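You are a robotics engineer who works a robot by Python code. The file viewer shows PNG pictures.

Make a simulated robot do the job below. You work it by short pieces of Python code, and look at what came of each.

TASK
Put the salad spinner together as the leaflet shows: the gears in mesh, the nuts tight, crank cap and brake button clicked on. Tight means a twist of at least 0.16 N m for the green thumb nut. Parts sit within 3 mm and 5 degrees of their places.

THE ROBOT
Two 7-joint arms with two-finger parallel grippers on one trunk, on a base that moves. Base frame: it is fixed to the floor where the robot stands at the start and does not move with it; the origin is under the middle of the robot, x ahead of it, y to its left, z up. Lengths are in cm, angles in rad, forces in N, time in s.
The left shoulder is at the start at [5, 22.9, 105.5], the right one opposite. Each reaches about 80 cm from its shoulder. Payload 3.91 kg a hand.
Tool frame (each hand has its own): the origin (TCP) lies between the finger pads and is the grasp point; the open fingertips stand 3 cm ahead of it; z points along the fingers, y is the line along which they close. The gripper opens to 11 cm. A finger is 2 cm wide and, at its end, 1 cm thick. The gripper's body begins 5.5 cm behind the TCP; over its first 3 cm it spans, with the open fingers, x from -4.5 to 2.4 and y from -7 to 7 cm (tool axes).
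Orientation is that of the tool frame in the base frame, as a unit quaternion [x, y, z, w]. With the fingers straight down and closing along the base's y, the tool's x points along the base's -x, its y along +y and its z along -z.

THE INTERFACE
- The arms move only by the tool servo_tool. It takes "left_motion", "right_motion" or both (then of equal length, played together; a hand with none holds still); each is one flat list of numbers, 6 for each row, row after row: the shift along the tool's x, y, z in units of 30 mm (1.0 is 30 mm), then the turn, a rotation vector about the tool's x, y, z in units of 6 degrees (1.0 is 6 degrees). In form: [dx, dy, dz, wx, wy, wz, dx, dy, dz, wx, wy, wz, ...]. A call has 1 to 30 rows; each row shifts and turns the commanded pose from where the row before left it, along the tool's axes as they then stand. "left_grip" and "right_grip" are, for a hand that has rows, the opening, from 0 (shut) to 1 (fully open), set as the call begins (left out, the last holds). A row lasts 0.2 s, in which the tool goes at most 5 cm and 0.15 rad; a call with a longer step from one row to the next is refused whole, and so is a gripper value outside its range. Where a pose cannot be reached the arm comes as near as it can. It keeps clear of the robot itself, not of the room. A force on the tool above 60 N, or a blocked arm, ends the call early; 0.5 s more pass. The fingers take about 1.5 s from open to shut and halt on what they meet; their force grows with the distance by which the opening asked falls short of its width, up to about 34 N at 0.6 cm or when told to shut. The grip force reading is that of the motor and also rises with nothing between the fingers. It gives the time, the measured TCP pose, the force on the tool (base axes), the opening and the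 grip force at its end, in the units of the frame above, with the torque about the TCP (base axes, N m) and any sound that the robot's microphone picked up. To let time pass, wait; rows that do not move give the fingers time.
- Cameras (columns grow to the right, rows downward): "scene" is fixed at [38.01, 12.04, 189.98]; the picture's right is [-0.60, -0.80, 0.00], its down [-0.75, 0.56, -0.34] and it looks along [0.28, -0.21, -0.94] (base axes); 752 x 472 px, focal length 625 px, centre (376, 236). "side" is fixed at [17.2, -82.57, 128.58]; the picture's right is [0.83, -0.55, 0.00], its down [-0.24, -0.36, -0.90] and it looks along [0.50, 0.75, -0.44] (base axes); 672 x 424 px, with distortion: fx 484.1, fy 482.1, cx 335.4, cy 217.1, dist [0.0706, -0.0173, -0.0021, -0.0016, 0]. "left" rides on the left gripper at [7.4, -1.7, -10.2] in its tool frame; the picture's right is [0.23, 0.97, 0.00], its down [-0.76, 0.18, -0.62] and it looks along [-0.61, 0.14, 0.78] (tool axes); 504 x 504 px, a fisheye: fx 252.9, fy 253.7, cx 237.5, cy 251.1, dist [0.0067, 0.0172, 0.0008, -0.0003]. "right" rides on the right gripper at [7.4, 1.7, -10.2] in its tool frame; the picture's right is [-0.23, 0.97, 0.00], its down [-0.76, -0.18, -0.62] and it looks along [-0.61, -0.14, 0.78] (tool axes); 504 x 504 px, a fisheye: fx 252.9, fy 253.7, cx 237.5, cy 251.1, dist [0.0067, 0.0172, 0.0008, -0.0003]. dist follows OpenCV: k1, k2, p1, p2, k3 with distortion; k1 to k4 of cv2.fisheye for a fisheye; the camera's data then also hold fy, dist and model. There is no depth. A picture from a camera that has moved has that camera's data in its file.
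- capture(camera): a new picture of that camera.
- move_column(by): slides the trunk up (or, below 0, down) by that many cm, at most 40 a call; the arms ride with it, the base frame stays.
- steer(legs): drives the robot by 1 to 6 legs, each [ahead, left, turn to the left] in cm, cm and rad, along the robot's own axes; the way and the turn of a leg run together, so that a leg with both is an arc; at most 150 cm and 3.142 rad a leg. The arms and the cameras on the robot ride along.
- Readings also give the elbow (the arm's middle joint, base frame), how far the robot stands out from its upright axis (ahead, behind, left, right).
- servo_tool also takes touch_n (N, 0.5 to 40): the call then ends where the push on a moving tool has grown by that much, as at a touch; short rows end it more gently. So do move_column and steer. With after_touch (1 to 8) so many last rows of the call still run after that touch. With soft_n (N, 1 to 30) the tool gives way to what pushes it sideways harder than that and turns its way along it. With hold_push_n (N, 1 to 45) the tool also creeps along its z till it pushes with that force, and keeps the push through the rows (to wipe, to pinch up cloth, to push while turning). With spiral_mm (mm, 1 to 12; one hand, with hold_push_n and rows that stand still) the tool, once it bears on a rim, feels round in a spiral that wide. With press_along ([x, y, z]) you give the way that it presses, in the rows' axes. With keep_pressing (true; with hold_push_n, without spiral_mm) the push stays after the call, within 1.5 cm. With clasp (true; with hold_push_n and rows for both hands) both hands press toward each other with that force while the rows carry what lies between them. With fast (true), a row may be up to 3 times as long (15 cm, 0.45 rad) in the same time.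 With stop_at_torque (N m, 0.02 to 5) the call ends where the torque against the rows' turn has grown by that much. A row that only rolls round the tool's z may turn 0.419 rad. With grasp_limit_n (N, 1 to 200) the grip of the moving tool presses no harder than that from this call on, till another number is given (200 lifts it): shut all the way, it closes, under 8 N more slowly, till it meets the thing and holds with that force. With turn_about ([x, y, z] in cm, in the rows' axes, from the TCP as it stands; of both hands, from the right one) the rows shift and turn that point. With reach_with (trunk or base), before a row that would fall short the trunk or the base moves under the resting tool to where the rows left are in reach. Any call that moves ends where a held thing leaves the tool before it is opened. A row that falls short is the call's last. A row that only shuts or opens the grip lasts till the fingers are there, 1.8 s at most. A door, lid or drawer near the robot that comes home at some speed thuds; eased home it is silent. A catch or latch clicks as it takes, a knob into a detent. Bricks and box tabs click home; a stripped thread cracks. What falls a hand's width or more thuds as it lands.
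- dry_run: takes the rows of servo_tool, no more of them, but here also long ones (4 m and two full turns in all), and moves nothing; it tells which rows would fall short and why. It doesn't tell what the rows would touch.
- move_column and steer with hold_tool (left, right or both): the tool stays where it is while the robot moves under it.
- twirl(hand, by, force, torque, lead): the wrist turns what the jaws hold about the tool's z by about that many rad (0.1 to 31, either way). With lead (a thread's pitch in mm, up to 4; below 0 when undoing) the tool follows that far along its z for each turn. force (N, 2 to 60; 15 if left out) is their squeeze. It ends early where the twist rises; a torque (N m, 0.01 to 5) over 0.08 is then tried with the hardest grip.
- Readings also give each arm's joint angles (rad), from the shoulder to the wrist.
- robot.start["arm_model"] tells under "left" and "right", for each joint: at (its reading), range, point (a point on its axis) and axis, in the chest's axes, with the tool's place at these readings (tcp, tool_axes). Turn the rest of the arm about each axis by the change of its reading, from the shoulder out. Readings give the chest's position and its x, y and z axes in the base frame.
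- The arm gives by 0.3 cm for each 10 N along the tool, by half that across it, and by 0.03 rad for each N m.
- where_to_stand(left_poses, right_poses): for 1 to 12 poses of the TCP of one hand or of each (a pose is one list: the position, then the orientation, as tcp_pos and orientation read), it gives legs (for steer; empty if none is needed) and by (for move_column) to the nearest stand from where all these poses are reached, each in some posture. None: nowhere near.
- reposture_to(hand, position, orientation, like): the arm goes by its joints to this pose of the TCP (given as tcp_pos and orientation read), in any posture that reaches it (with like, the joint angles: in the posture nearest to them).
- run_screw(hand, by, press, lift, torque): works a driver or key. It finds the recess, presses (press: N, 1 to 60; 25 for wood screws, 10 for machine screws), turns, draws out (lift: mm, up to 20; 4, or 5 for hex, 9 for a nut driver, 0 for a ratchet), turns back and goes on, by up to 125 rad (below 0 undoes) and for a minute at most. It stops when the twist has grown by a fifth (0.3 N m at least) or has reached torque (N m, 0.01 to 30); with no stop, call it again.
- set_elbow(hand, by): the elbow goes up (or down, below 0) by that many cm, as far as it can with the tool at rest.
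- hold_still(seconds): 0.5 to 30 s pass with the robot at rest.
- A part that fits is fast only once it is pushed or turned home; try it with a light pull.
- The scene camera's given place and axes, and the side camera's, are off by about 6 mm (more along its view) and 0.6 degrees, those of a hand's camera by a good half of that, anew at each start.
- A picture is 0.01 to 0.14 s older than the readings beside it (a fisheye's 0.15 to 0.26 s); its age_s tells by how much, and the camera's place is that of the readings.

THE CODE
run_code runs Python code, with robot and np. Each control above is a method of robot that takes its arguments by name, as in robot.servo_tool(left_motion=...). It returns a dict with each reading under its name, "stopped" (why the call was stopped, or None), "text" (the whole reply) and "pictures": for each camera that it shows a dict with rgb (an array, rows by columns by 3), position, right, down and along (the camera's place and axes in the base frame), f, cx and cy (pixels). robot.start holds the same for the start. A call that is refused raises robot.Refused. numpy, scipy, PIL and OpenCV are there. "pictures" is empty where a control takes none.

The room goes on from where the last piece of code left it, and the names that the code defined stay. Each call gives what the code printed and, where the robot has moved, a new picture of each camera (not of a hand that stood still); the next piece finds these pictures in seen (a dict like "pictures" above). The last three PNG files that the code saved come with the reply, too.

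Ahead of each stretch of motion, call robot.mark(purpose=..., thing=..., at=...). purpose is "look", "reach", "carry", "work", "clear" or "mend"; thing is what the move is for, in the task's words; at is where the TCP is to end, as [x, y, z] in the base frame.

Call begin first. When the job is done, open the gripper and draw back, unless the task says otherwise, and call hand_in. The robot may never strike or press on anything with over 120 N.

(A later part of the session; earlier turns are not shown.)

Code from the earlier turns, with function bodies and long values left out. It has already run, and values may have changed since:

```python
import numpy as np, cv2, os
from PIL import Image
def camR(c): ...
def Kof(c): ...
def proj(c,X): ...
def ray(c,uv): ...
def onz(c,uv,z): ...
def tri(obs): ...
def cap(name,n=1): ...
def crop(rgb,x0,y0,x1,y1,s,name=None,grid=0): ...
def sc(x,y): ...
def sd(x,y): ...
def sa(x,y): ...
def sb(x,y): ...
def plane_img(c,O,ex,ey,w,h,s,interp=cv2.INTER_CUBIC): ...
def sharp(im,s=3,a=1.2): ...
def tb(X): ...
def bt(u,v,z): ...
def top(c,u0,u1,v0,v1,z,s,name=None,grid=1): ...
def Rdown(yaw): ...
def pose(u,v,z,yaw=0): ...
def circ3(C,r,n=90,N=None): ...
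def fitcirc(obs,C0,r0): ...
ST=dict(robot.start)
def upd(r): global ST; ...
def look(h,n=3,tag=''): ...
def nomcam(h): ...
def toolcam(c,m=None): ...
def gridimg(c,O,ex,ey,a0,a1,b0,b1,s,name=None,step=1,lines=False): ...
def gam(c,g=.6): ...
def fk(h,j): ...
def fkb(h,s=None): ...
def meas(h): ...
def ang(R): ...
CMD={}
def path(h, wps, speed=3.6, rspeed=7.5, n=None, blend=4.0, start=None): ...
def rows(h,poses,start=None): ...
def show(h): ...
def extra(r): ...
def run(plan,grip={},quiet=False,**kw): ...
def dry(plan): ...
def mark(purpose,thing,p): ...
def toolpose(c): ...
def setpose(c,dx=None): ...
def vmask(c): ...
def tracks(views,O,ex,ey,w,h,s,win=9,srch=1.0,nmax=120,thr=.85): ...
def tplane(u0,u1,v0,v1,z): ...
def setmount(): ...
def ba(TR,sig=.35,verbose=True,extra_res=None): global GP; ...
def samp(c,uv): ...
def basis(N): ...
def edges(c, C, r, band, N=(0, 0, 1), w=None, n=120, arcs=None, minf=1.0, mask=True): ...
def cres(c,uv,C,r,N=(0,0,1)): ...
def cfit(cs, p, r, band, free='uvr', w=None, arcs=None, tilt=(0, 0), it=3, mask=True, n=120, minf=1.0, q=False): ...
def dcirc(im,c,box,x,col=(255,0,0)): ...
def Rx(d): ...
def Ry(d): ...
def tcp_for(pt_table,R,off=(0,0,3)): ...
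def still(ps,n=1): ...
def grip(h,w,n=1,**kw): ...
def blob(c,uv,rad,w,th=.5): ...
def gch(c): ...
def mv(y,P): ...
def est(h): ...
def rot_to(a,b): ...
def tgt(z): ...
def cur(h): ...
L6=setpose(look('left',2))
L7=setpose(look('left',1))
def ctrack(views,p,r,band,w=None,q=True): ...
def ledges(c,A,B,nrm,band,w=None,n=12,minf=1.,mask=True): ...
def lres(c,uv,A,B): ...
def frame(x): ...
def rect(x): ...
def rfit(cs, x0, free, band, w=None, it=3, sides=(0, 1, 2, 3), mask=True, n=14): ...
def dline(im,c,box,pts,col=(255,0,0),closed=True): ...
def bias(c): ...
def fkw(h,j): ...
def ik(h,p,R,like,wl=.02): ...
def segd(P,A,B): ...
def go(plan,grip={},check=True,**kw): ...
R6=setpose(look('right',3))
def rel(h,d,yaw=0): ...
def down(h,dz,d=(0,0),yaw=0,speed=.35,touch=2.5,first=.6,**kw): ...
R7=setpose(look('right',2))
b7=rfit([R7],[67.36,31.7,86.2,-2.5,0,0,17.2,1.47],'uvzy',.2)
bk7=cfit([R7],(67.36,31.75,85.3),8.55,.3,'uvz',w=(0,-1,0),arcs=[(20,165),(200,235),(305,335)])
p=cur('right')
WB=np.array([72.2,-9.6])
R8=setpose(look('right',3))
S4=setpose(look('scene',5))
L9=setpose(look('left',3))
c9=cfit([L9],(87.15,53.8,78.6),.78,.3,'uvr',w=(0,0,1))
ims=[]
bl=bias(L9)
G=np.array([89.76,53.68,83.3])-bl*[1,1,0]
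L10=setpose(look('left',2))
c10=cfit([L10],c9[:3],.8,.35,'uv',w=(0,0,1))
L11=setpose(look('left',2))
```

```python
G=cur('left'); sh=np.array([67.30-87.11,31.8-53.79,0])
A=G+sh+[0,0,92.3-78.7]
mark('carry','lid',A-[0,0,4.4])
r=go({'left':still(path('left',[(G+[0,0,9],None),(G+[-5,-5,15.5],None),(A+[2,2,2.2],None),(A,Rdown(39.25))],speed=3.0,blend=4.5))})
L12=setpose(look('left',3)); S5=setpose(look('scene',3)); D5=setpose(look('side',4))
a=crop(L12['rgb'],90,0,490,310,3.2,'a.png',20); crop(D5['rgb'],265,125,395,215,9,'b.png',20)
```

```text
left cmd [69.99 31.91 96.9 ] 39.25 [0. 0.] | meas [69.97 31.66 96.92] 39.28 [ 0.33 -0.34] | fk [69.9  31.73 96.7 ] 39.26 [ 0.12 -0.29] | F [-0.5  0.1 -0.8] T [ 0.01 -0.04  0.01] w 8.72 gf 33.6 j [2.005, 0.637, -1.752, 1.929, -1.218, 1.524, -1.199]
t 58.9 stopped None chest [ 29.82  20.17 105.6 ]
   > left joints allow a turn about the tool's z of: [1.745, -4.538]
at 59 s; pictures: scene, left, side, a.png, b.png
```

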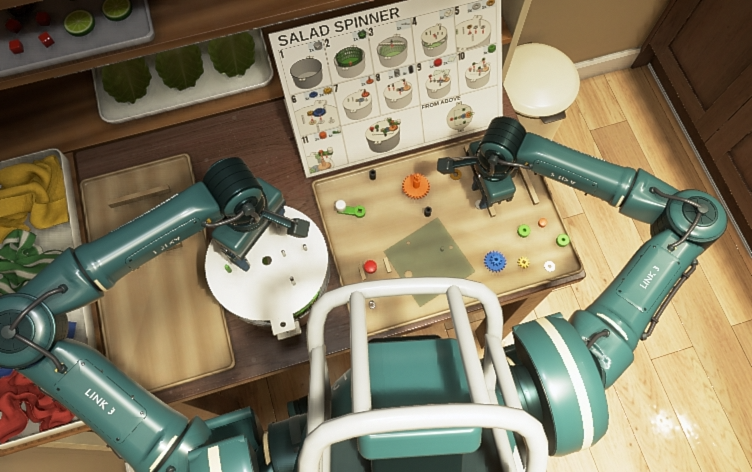

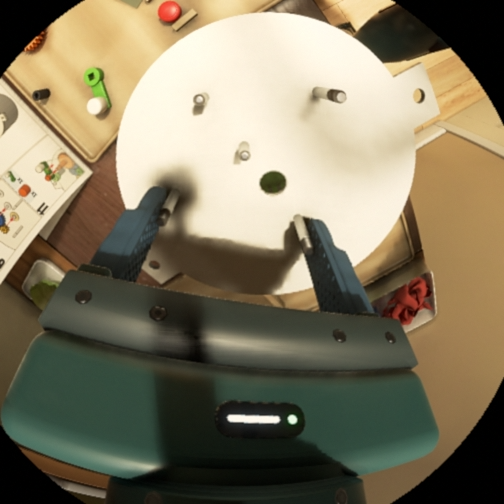

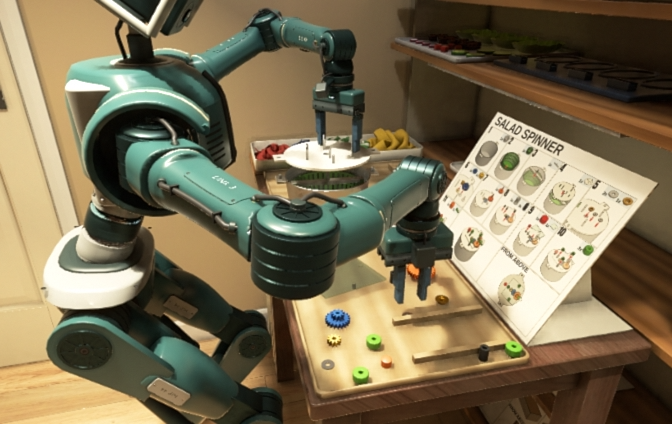

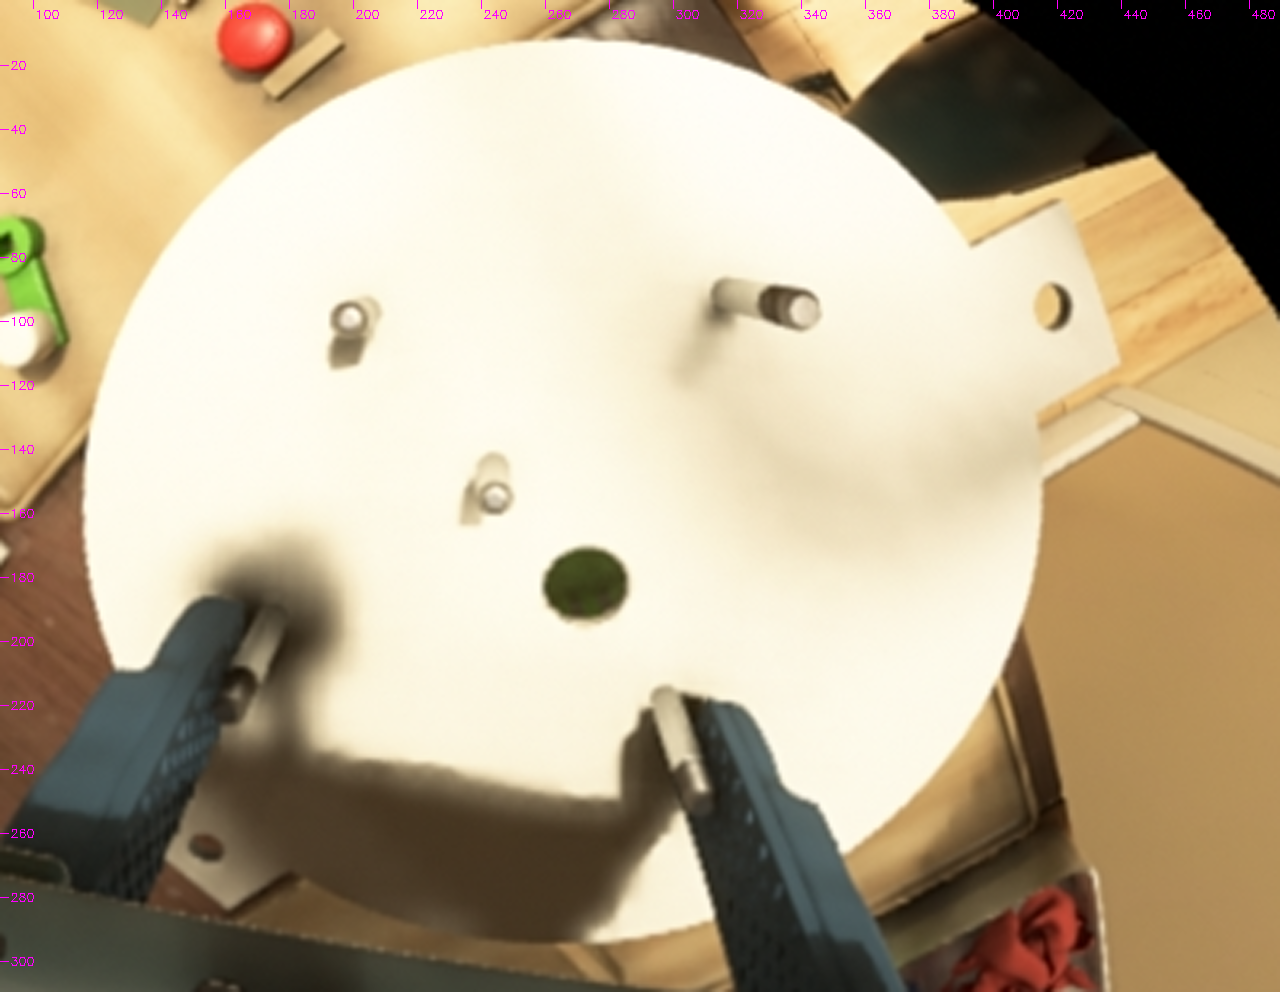

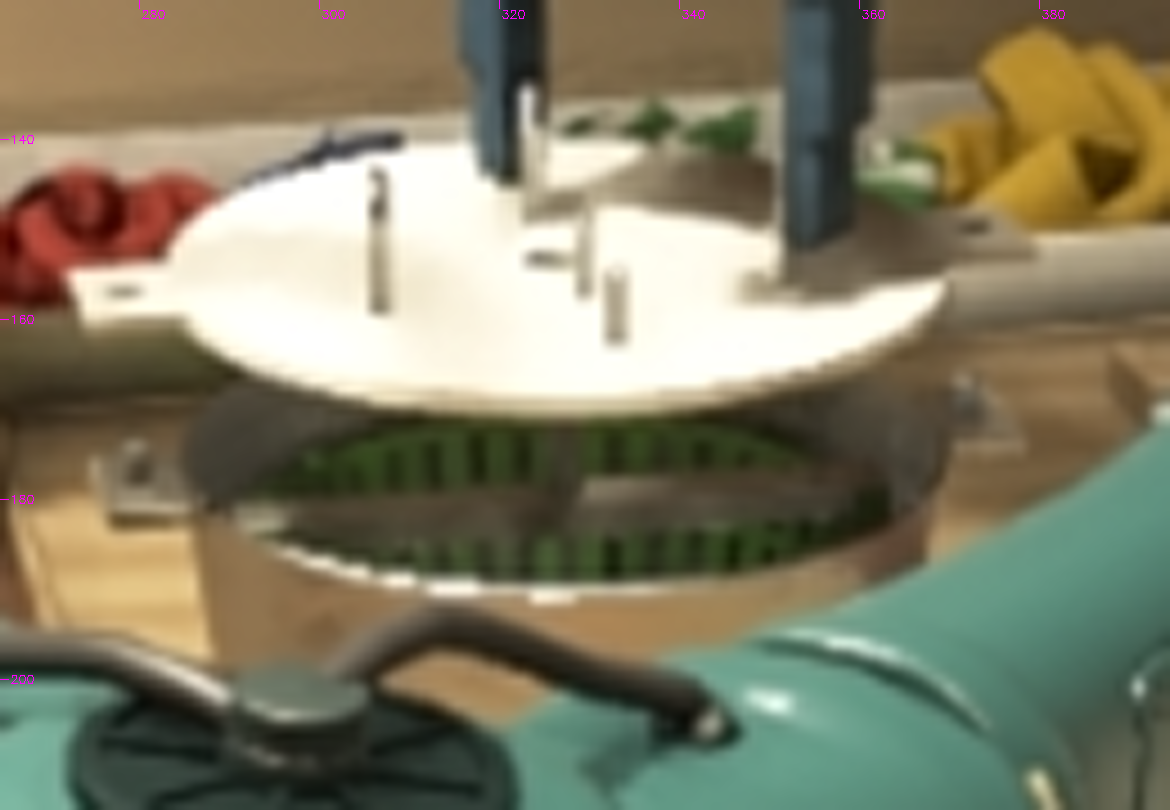

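```python
for c in (L10,L12):
    z=78.7+(0 if c is L10 else 13.6); u,v=(87.1,53.8) if c is L10 else (67.3,31.8)
    x=cfit([c],(u,v,z),10.0,.4,'uvzt',arcs=[(15,40),(110,165),(195,345)]); print('  tool',c['R'].inv().apply(bt(*x[:3])-c['P']).round(3))
    cfit([c],x[:3],.8,.3,'uvr',tilt=x[4:]); 
    n=cfit([c],(x[0]-11,x[1]+.1,x[2]-11*-x[4]),.45,.25,'uvr',w=(0,0,1),tilt=x[4:]); f=cfit([c],(x[0]+11,x[1]-.1,x[2]-11*x[4]),.42,.25,'uvr',w=(0,0,1),tilt=x[4:],mask=False)
print('scene')
xs=cfit([S5],x[:3],10.0,.4,'uvr',w=(0,0,-1),arcs=[(100,170),(195,300)])
cfit([S5],x[:3],.8,.3,'uvr'); cfit([S5],n[:3],.45,.3,'uvr',w=(0,0,1))
eF=rfit([S4,R6],[78.15,31.8,87.5,-.5,0,0,2.1,3.9],'uvzlw',.25); eN=rfit([S4,L7],[56.4,31.9,87.5,-.5,0,0,2.1,3.9],'uvzlw',.25,w=(0,0,-1))
for c in(S4,R6,R7,L7):
    try: rfit([c],eF,'uv',.25); rfit([c],eN,'uv',.25,w=(0,0,-1))
    except Exception as e: print(e)
```

```text
circle [87.183 53.895 78.545] r 10.0 tilt [ 0.12 -0.21] n [64] med 0.07
  tool [1.92  1.823 4.603]
circle [87.139 53.823 78.545] r 0.824 tilt [ 0.12 -0.21] n [120] med 0.17
circle [76.113 53.93  78.569] r 0.458 tilt [ 0.12 -0.21] n [120] med 0.05
circle [98.23  53.8   78.521] r 0.42 tilt [ 0.12 -0.21] n [120] med 0.17
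circle [67.338 31.901 92.422] r 10.0 tilt [0.14 0.13] n [65] med 0.1
  tool [1.916 1.826 4.383]
circle [67.287 31.807 92.422] r 0.8 tilt [0.14 0.13] n [120] med 0.18
circle [56.297 31.909 92.45 ] r 0.464 tilt [0.14 0.13] n [120] med 0.07
circle [78.387 31.757 92.395] r 0.453 tilt [0.14 0.13] n [120] med 0.06
scene
circle [67.279 31.845 92.422] r 10.058 tilt [0. 0.] n [59] med 0.1
circle [67.249 31.833 92.422] r 0.786 tilt [0. 0.] n [120] med 0.07
circle [56.157 31.945 92.45 ] r 0.416 tilt [0. 0.] n [120] med 0.08
rect [78.351 31.59  87.124] yaw -0.5 tilt [0. 0.] size [2.1  3.96] med 0.19 [14, 14, 14, 14, 14, 14, 14, 14]
rect [56.292 31.825 87.112] yaw -0.5 tilt [0. 0.] size [2.17 4.01] med 0.12 [14, 14, 14, 14, 14, 14, 14, 14]
rect [78.419 31.607 87.124] yaw -0.5 tilt [0. 0.] size [2.1  3.96] med 0.12 [14, 14, 14, 14]
rect [56.299 31.799 87.112] yaw -0.5 tilt [0. 0.] size [2.17 4.01] med 0.07 [14, 14, 14, 14]
rect [78.338 31.586 87.124] yaw -0.5 tilt [0. 0.] size [2.1  3.96] med 0.2 [14, 14, 14, 14]
rect [56.08  31.747 87.112] yaw -0.5 tilt [0. 0.] size [2.17 4.01] med 0.3 [14, 5, 14, 14]
rect [78.408 31.48  87.124] yaw -0.5 tilt [0. 0.] size [2.1  3.96] med 0.17 [14, 14, 14, 14]
rect [56.016 31.671 87.112] yaw -0.5 tilt [0. 0.] size [2.17 4.01] med 0.33 [14, 6, 14, 14]
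rect [78.639 31.581 87.124] yaw -0.5 tilt [0. 0.] size [2.1  3.96] med 0.3 [14, 14, 14, 14]
rect [56.29  31.828 87.112] yaw -0.5 tilt [0. 0.] size [2.17 4.01] med 0.17 [14, 14, 14, 14]
at 59 s; pictures: none, as the robot has not moved
```

```python
p,R=rel('left',(0,-.07,-3.2))
r=go({'left':still(path('left',[(p,R)],speed=1.0))},check=False)
L13=setpose(look('left',3)); S6=setpose(look('scene',4))
a=top(gam(L13,1.5),53.8,58.8,29.4,34.4,89.2,90,None,.5); b=top(gam(L13),64.8,69.8,29.3,34.3,89.2,90,None,.5); c=top(gam(L13),75.8,80.8,29.2,34.2,89.2,90,None,.5)
d=top(S6,53.8,58.8,29.4,34.4,89.2,90,None,.5); e=top(S6,64.8,69.8,29.3,34.3,89.2,90,None,.5); f=top(S4,53.8,58.8,29.4,34.4,88.5,90,None,.5)
Image.fromarray(np.vstack([np.hstack([a,b,c]),np.hstack([d,e,f])])).save('a.png'); print(tb(L13['position']))
```

```text
left cmd [69.99 31.84 93.7 ] 39.25 [0. 0.] | meas [69.92 31.8  93.7 ] 39.28 [ 0.33 -0.34] | fk [70.1  31.8  93.73] 39.36 [ 0.17 -0.26] | F [ 0.3  0.3 -0.8] T [-0.01 -0.07 -0.04] w 8.72 gf 33.8 j [1.972, 0.639, -1.805, 1.958, -1.271, 1.459, -1.185]
t 60.3 stopped None chest [ 30.01  20.18 105.59]
   > left joints allow a turn about the tool's z of: [1.745, -4.538]
[ 65.2124451   25.80407336 103.72096585]
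at 60 s; pictures: scene, left, side, a.png
```

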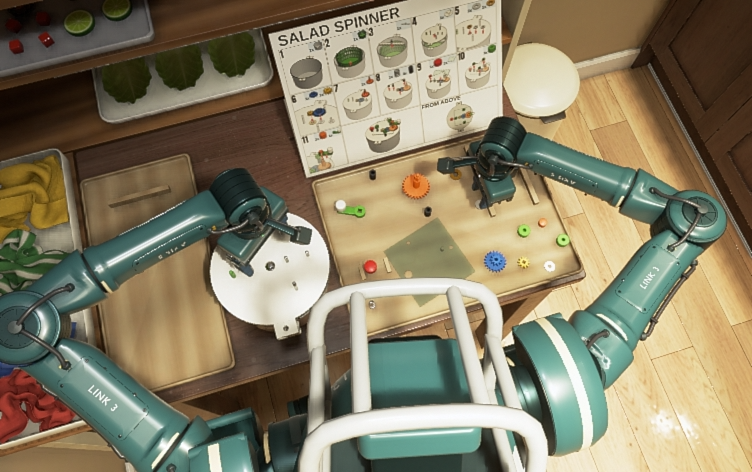

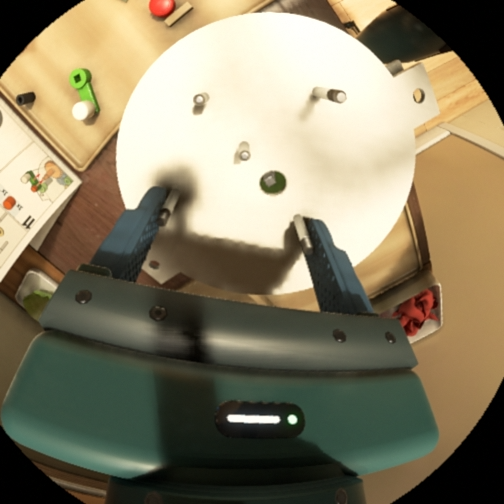

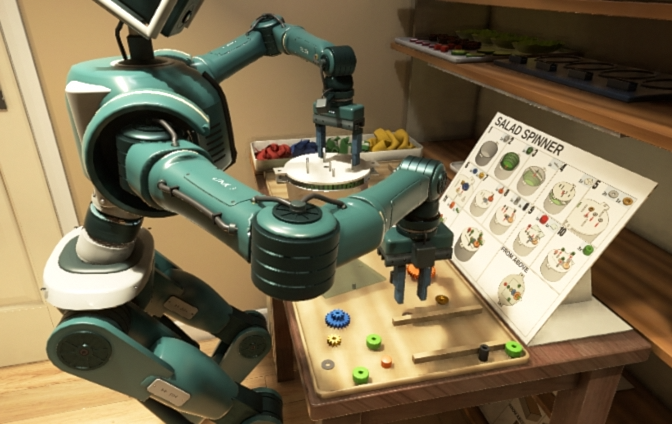

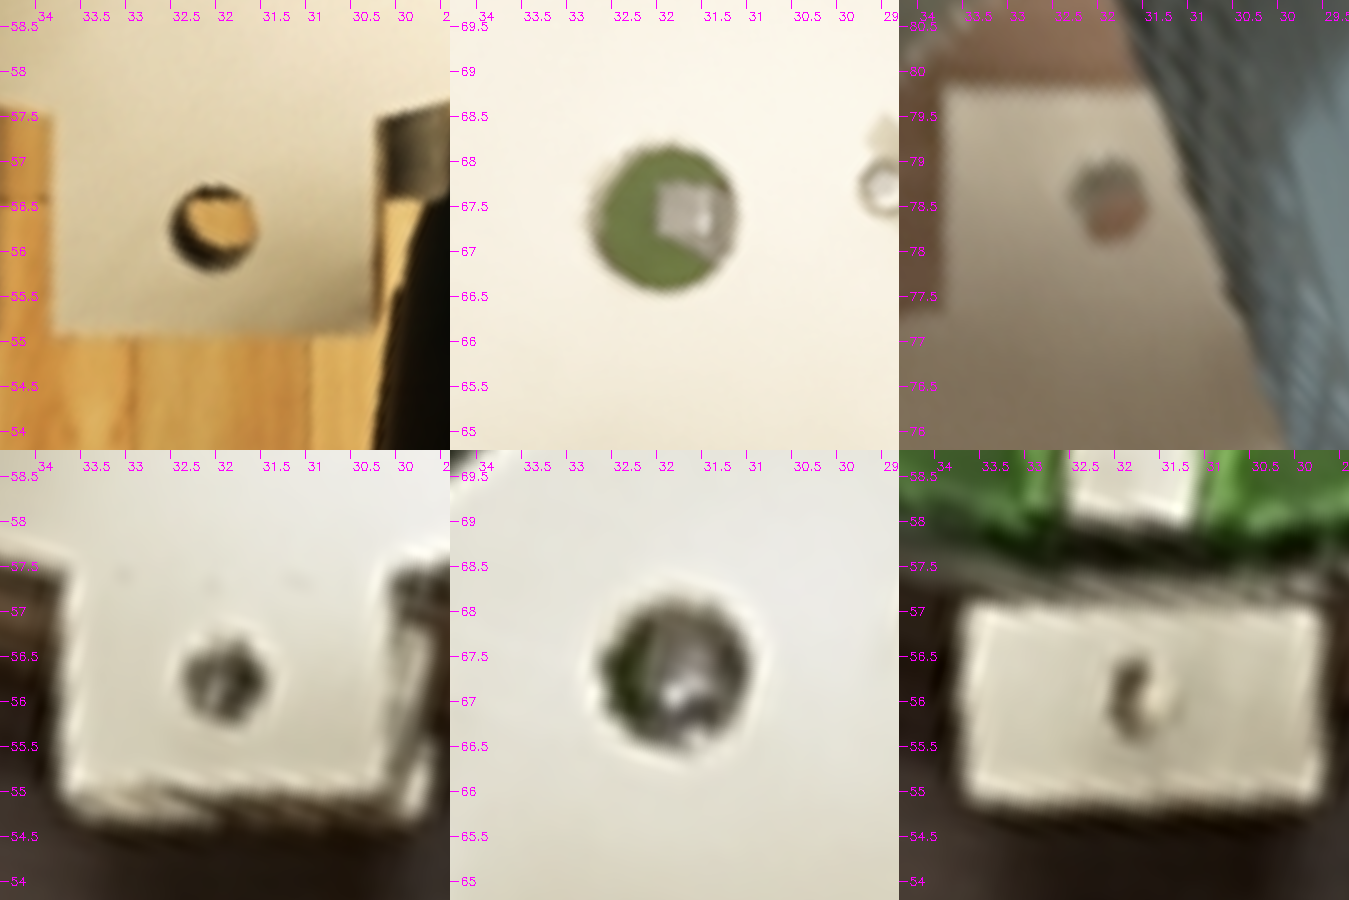

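```python
r=down('left',1.9,(.02,-.10),0,speed=.3,touch=3,first=.25)
L14=setpose(look('left',3)); S7=setpose(look('scene',4)); D7=setpose(look('side',4))
z=tb(L14['P'])[2]-4.45; print(z)
a=top(gam(L14,1.5),53.8,58.8,29.4,34.4,z,90,None,.5); b=top(gam(L14),64.8,69.8,29.3,34.3,z,90,None,.5); c=top(gam(L14),75.8,80.8,29.2,34.2,z,90,None,.5)
Image.fromarray(np.hstack([a,b,c])).save('a.png'); crop(D7['rgb'],265,135,395,205,9,'b.png',20)
```

```text
left cmd [70.01 31.74 92.46] 39.25 [0. 0.] | meas [70.03 31.66 92.37] 39.28 [ 0.33 -0.34] | fk [70.14 31.62 92.38] 39.28 [ 0.27 -0.28] | F [-1.1  0.4 -2. ] T [-0.01 -0.05  0.03] w 8.72 gf 34.2 j [1.946, 0.634, -1.817, 1.965, -1.302, 1.436, -1.175]
t 62.4
   > left joints allow a turn about the tool's z of: [1.745, -4.538]
   > stopped in row 8 (left hand): the force on the tool changed by as much as was asked; the commanded pose now lies on the row's line, as far along as the tool got
87.90795257980344
at 62 s; pictures: scene, left, side, a.png, b.png
```

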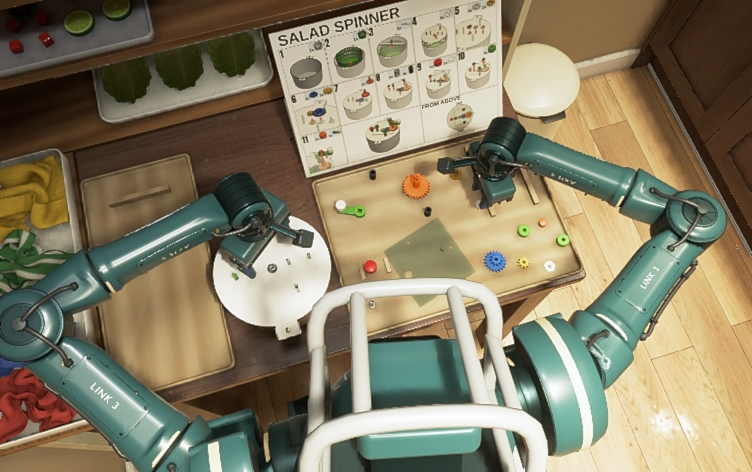

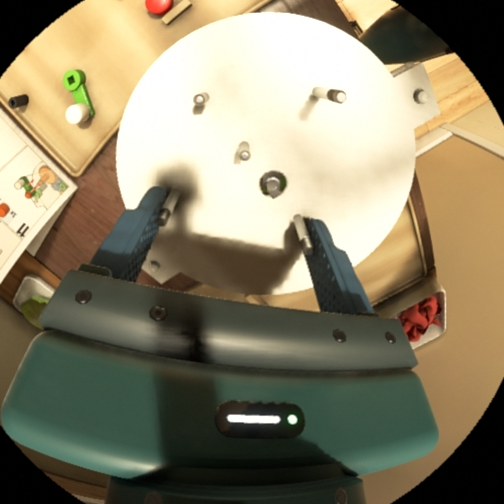

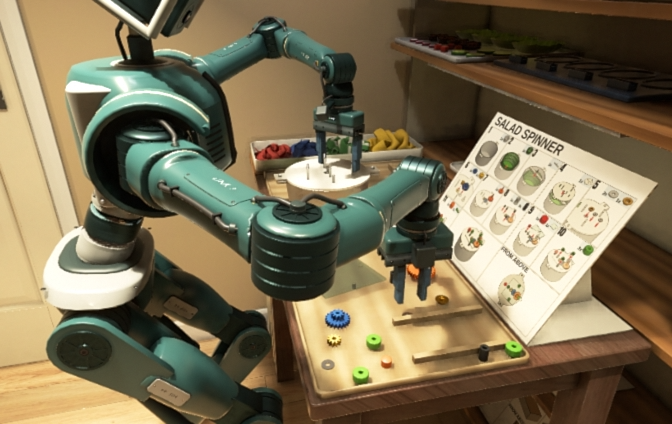

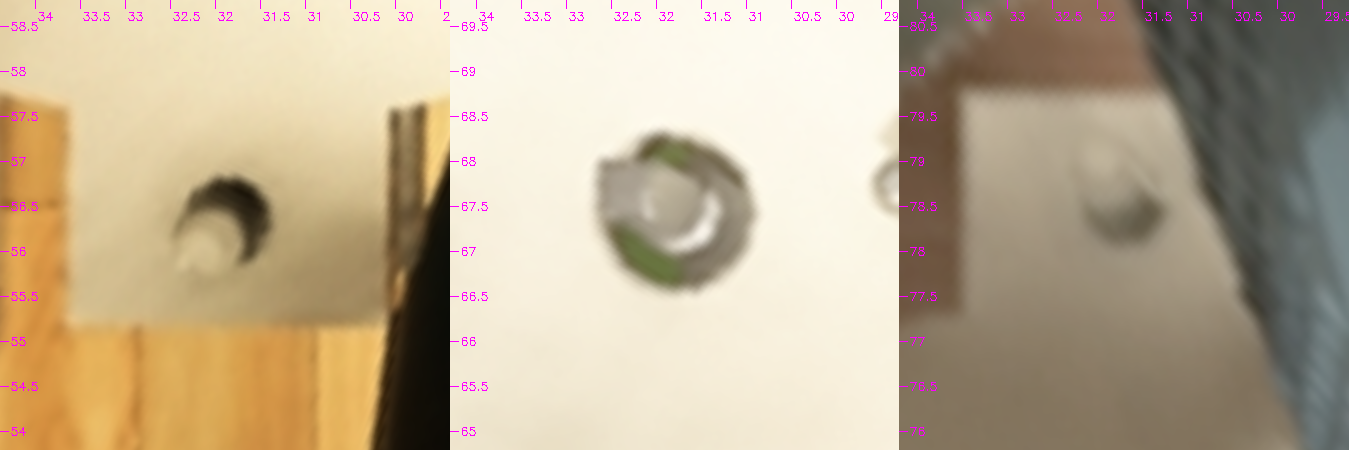

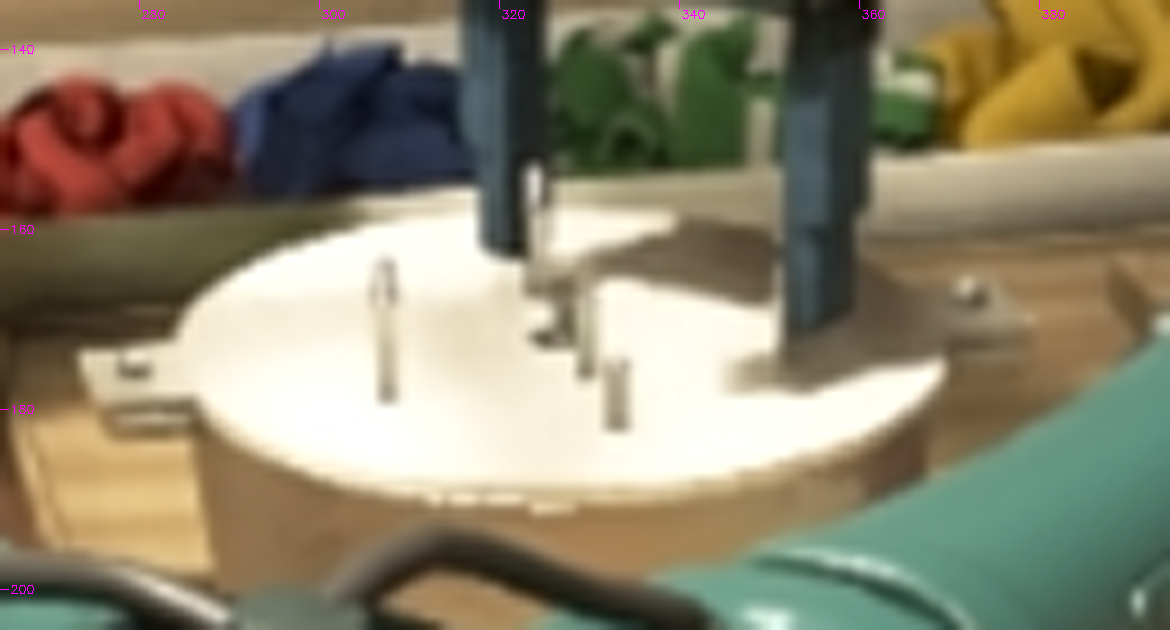

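```python
p=cur('left'); Rrest=Rdown(90)*Ry(50); print(tb(Rrest.apply([0,0,1])),tb(Rrest.apply([1,0,0])))
REST=np.array([63.,52.,93.])
pl=still(path('left',[(p+[0,0,7.5],CMD['left'][1]),((66,44,100),None),(REST,Rrest)],speed=3.0,blend=4))
dry({'left':pl})
mark('clear','lid',REST)
r=grip('left',9.8,quiet=True)
r=go({'left':pl})
L15=setpose(look('left',3)); S8=setpose(look('scene',4)); D8=setpose(look('side',4))
crop(L15['rgb'],110,30,380,230,4.5,'a.png',20)
```

```text
[-9.11522230e-17 -7.66044443e-01 -6.42787610e-01] [-1.26288210e-18 -6.42787610e-01  7.66044443e-01]
17 every row is in reach
left cmd [63. 52. 93.] 90.0 [ -0.   -43.89] | meas [63.  51.9 92.7] 89.95 [  0.44 -44.14] | fk [63.12 51.81 92.75] 89.94 [  0.46 -44.19] | F [ 0.3 -0.5  0.3] T [ 0.02 -0.02 -0.01] w 9.79 gf 0.1 j [1.798, 1.682, -1.803, 1.997, -0.744, 1.319, -1.358]
t 66.5 stopped None chest [ 30.    20.17 105.54]
   > left joints allow a turn about the tool's z of: [1.571, -4.363]
at 67 s; pictures: scene, left, side, a.png
```

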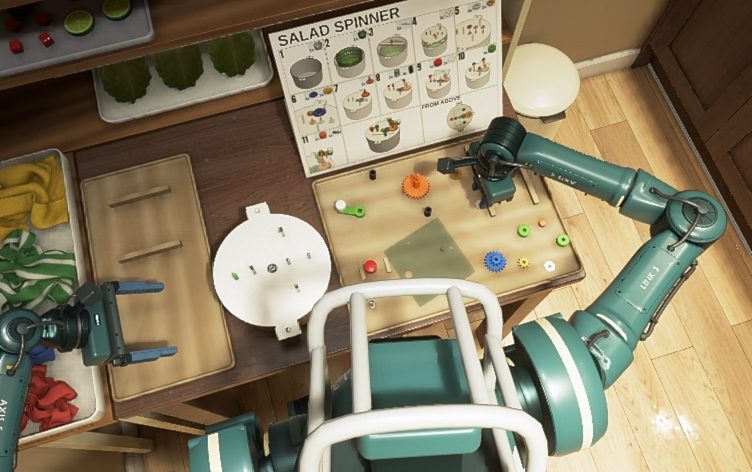

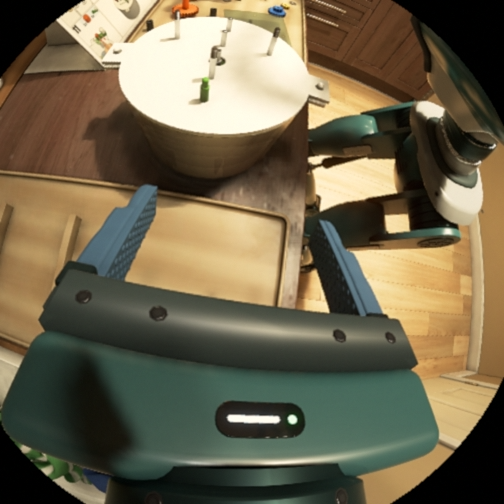

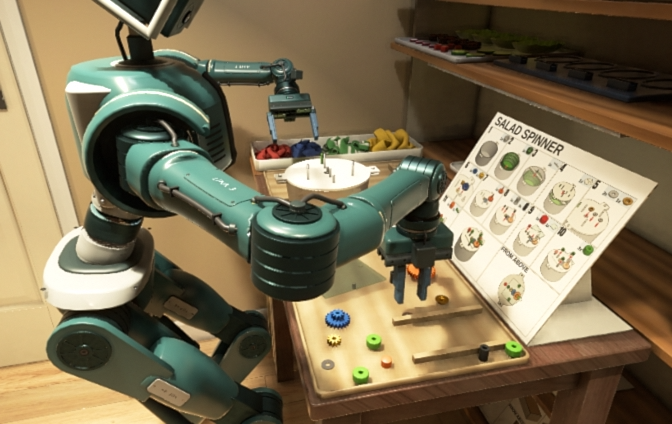

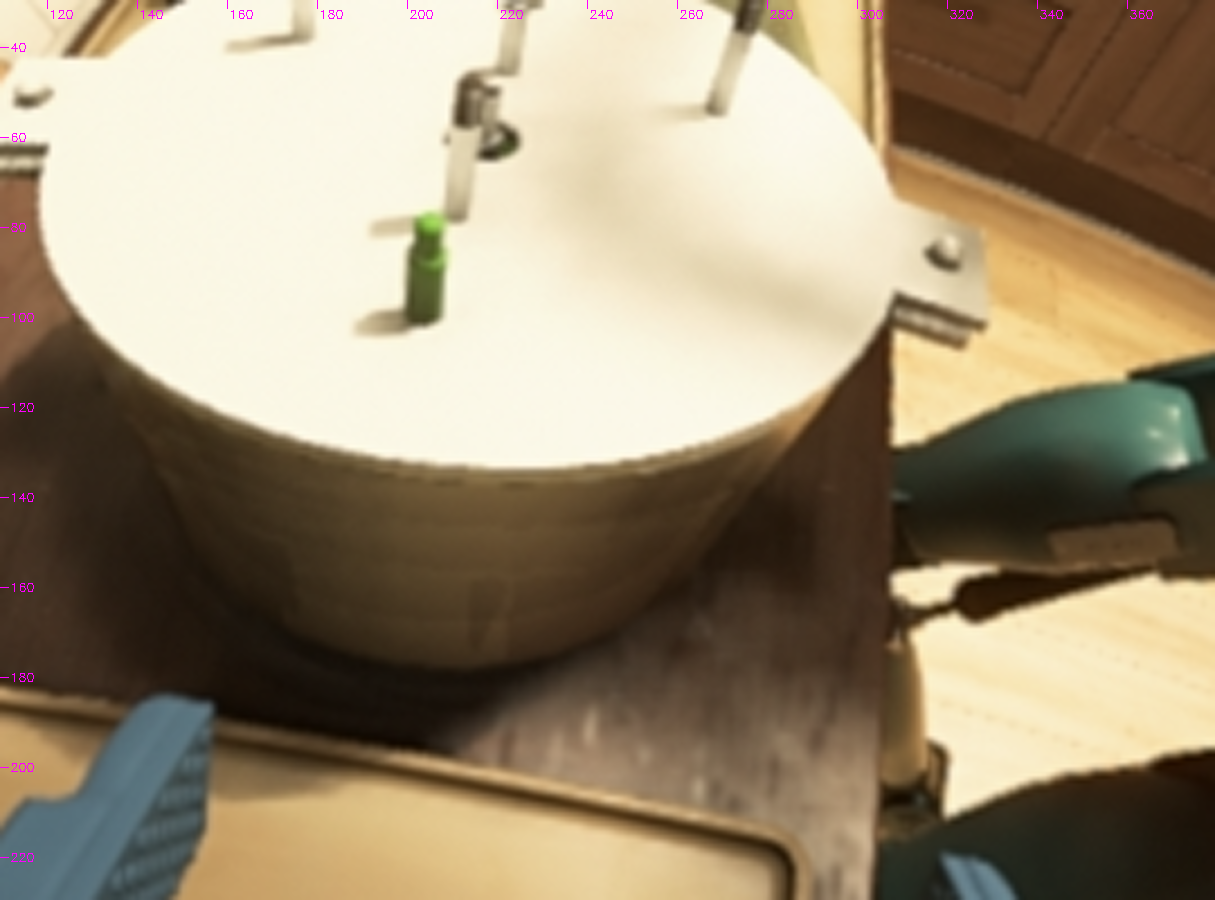

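```python
R9=setpose(look('right',3)); show('right'); br=bias(R9); print(br)
w9=cfit([R9],(71.95,-9.8,76.6),1.0,.35,'uvr',w=(0,0,-1),arcs=[(0,200),(320,360)])
w9h=cfit([R9],w9[:3],.33,.2,'uvr',w=(0,0,1))
G=np.array([w9[0],-9.5,80.3])-br*[1,1,0]
mark('reach','washer',G-[0,0,.7])
r=go({'right':path('right',[(G+[0,0,1],None),(G,None)],speed=1.0,blend=.8)},check=False,quiet=True)
r=down('right',1.2,speed=.14,touch=2)
R10=setpose(look('right',3)); cfit([R10],w9[:3],1.0,.35,'uvr',w=(0,0,-1),arcs=[(20,160),(200,340)],mask=False); print(tb(R10['P']))
crop(gam(R10,1.2)['rgb'],170,160,300,260,9,'a.png',10)
```

```text
right cmd [72.2 -9.6 83. ] -90.0 [0. 0.] | meas [72.21 -9.57 82.96] -89.84 [-0.03  0.16] | fk [72.32 -9.58 82.95] -89.82 [-0.17  0.12] | F [-0.1  0.1  0.4] T [-0.03 -0.01 -0.01] w 2.98 gf 0.1 j [1.466, 1.114, -1.559, 1.92, -1.639, 1.51, -0.771]
[-0.01434115  0.0735425  -0.09090191]
circle [71.853 -9.934 76.6  ] r 1.023 tilt [0. 0.] n [80] med 0.17
circle [71.851 -9.94  76.6  ] r 0.335 tilt [0. 0.] n [120] med 0.2
right cmd [71.87 -9.57 79.65] -90.0 [0. 0.] | meas [72.   -9.45 79.58] -89.84 [-0.03  0.16] | fk [71.99 -9.49 79.67] -89.89 [-0.09  0.22] | F [-1.  -0.1  0.6] T [-0.01  0.02 -0.01] w 2.98 gf 0.0 j [1.4, 1.11, -1.585, 1.916, -1.696, 1.438, -0.763]
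t 69.9
   > right joints allow a turn about the tool's z of: [3.665, -2.269]
   > stopped in row 8 (right hand): the force on the tool changed by as much as was asked; the commanded pose now lies on the row's line, as far along as the tool got
circle [71.943 -9.935 76.6  ] r 1.019 tilt [0. 0.] n [94] med 0.15
[71.91549562 -9.45119108 79.61054301]
at 70 s; pictures: scene, right, side, a.png
```

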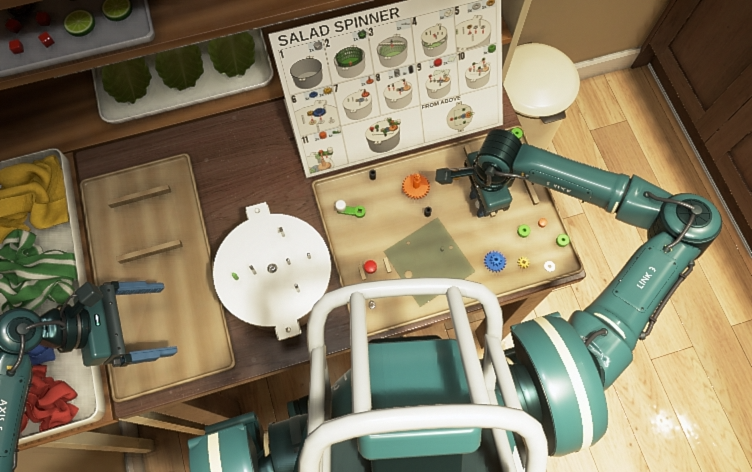

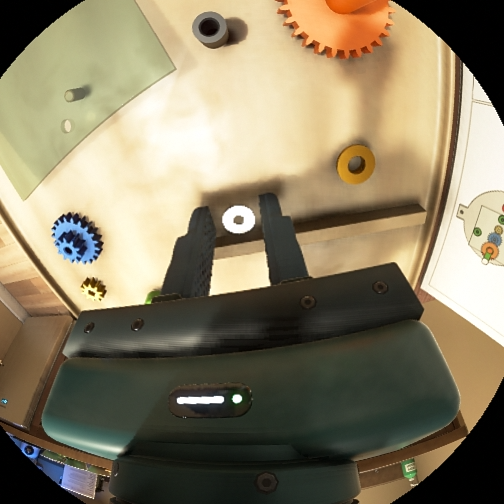

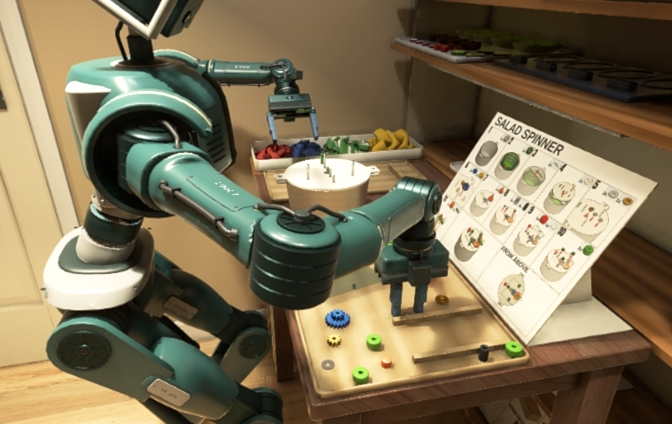

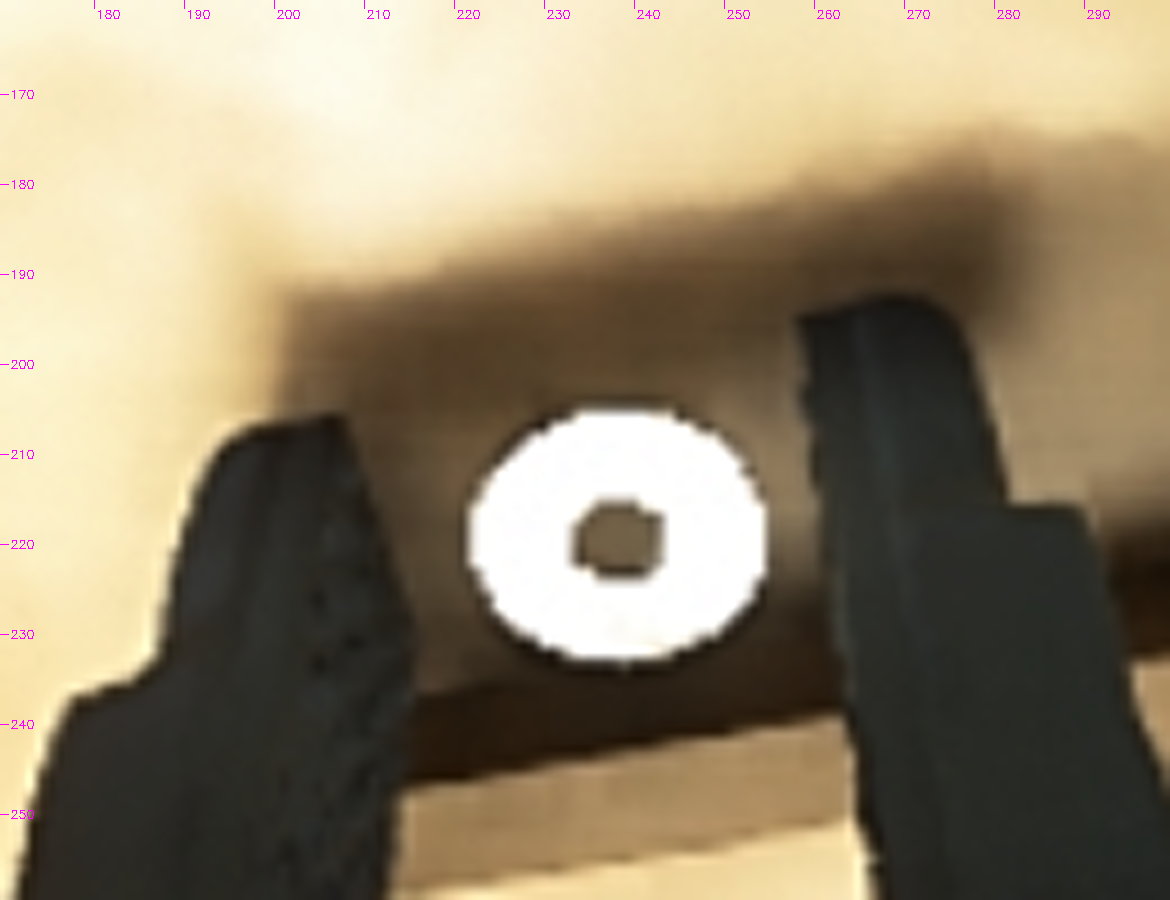

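```python
r=grip('right',0,grasp_limit_n=12)
assert 1.6<ST['right_grip_width']<2.2
p=cur('right'); LC=np.array([67.35,31.76,87.9])
A=np.array([LC[0]-.05,LC[1]-6.6+.45,93.9])
mark('carry','washer',A-[0,0,2.8])
r=go({'right':still(path('right',[(p+[0,.5,8],None),((70,8,95),None),(A+[0,-3,2],None),(A,Rdown(-90))],speed=3.8,blend=5))})
R11=setpose(look('right',3)); L16=setpose(look('left',2))
crop(gam(R11,1.2)['rgb'],100,40,380,270,5,'a.png',10)
```

```text
right cmd [71.87 -9.57 79.65] -90.0 [0. 0.] | meas [72.01 -9.46 79.58] -89.84 [-0.03  0.16] | fk [71.99 -9.49 79.67] -89.89 [-0.09  0.22] | F [ 0.7 -0.4  0.7] T [ 0.03  0.01 -0.02] w 1.91 gf 9.9 j [1.4, 1.11, -1.585, 1.916, -1.696, 1.438, -0.763]
t 71.0 stopped None chest [ 30.    20.17 105.54]
   > left_mean force: [0.15, -0.21, -0.24]
   > right_mean force: [0.1, 0.11, 0.15]
   > right joints allow a turn about the tool's z of: [3.665, -2.269]
right cmd [67.3  25.61 93.9 ] -90.0 [0. 0.] | meas [67.26 25.69 94.07] -89.84 [-0.09  0.07] | fk [67.16 25.54 94.12] -89.78 [-0.18  0.09] | F [0.1 1.  0.7] T [0.   0.02 0.03] w 1.9 gf 9.7 j [1.705, 0.105, -1.463, 1.672, -1.422, 1.676, 0.003]
t 74.6 stopped None chest [ 29.81  20.05 105.29]
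   > right joints allow a turn about the tool's z of: [3.665, -2.967]
at 75 s; pictures: scene, right, side, a.png
```

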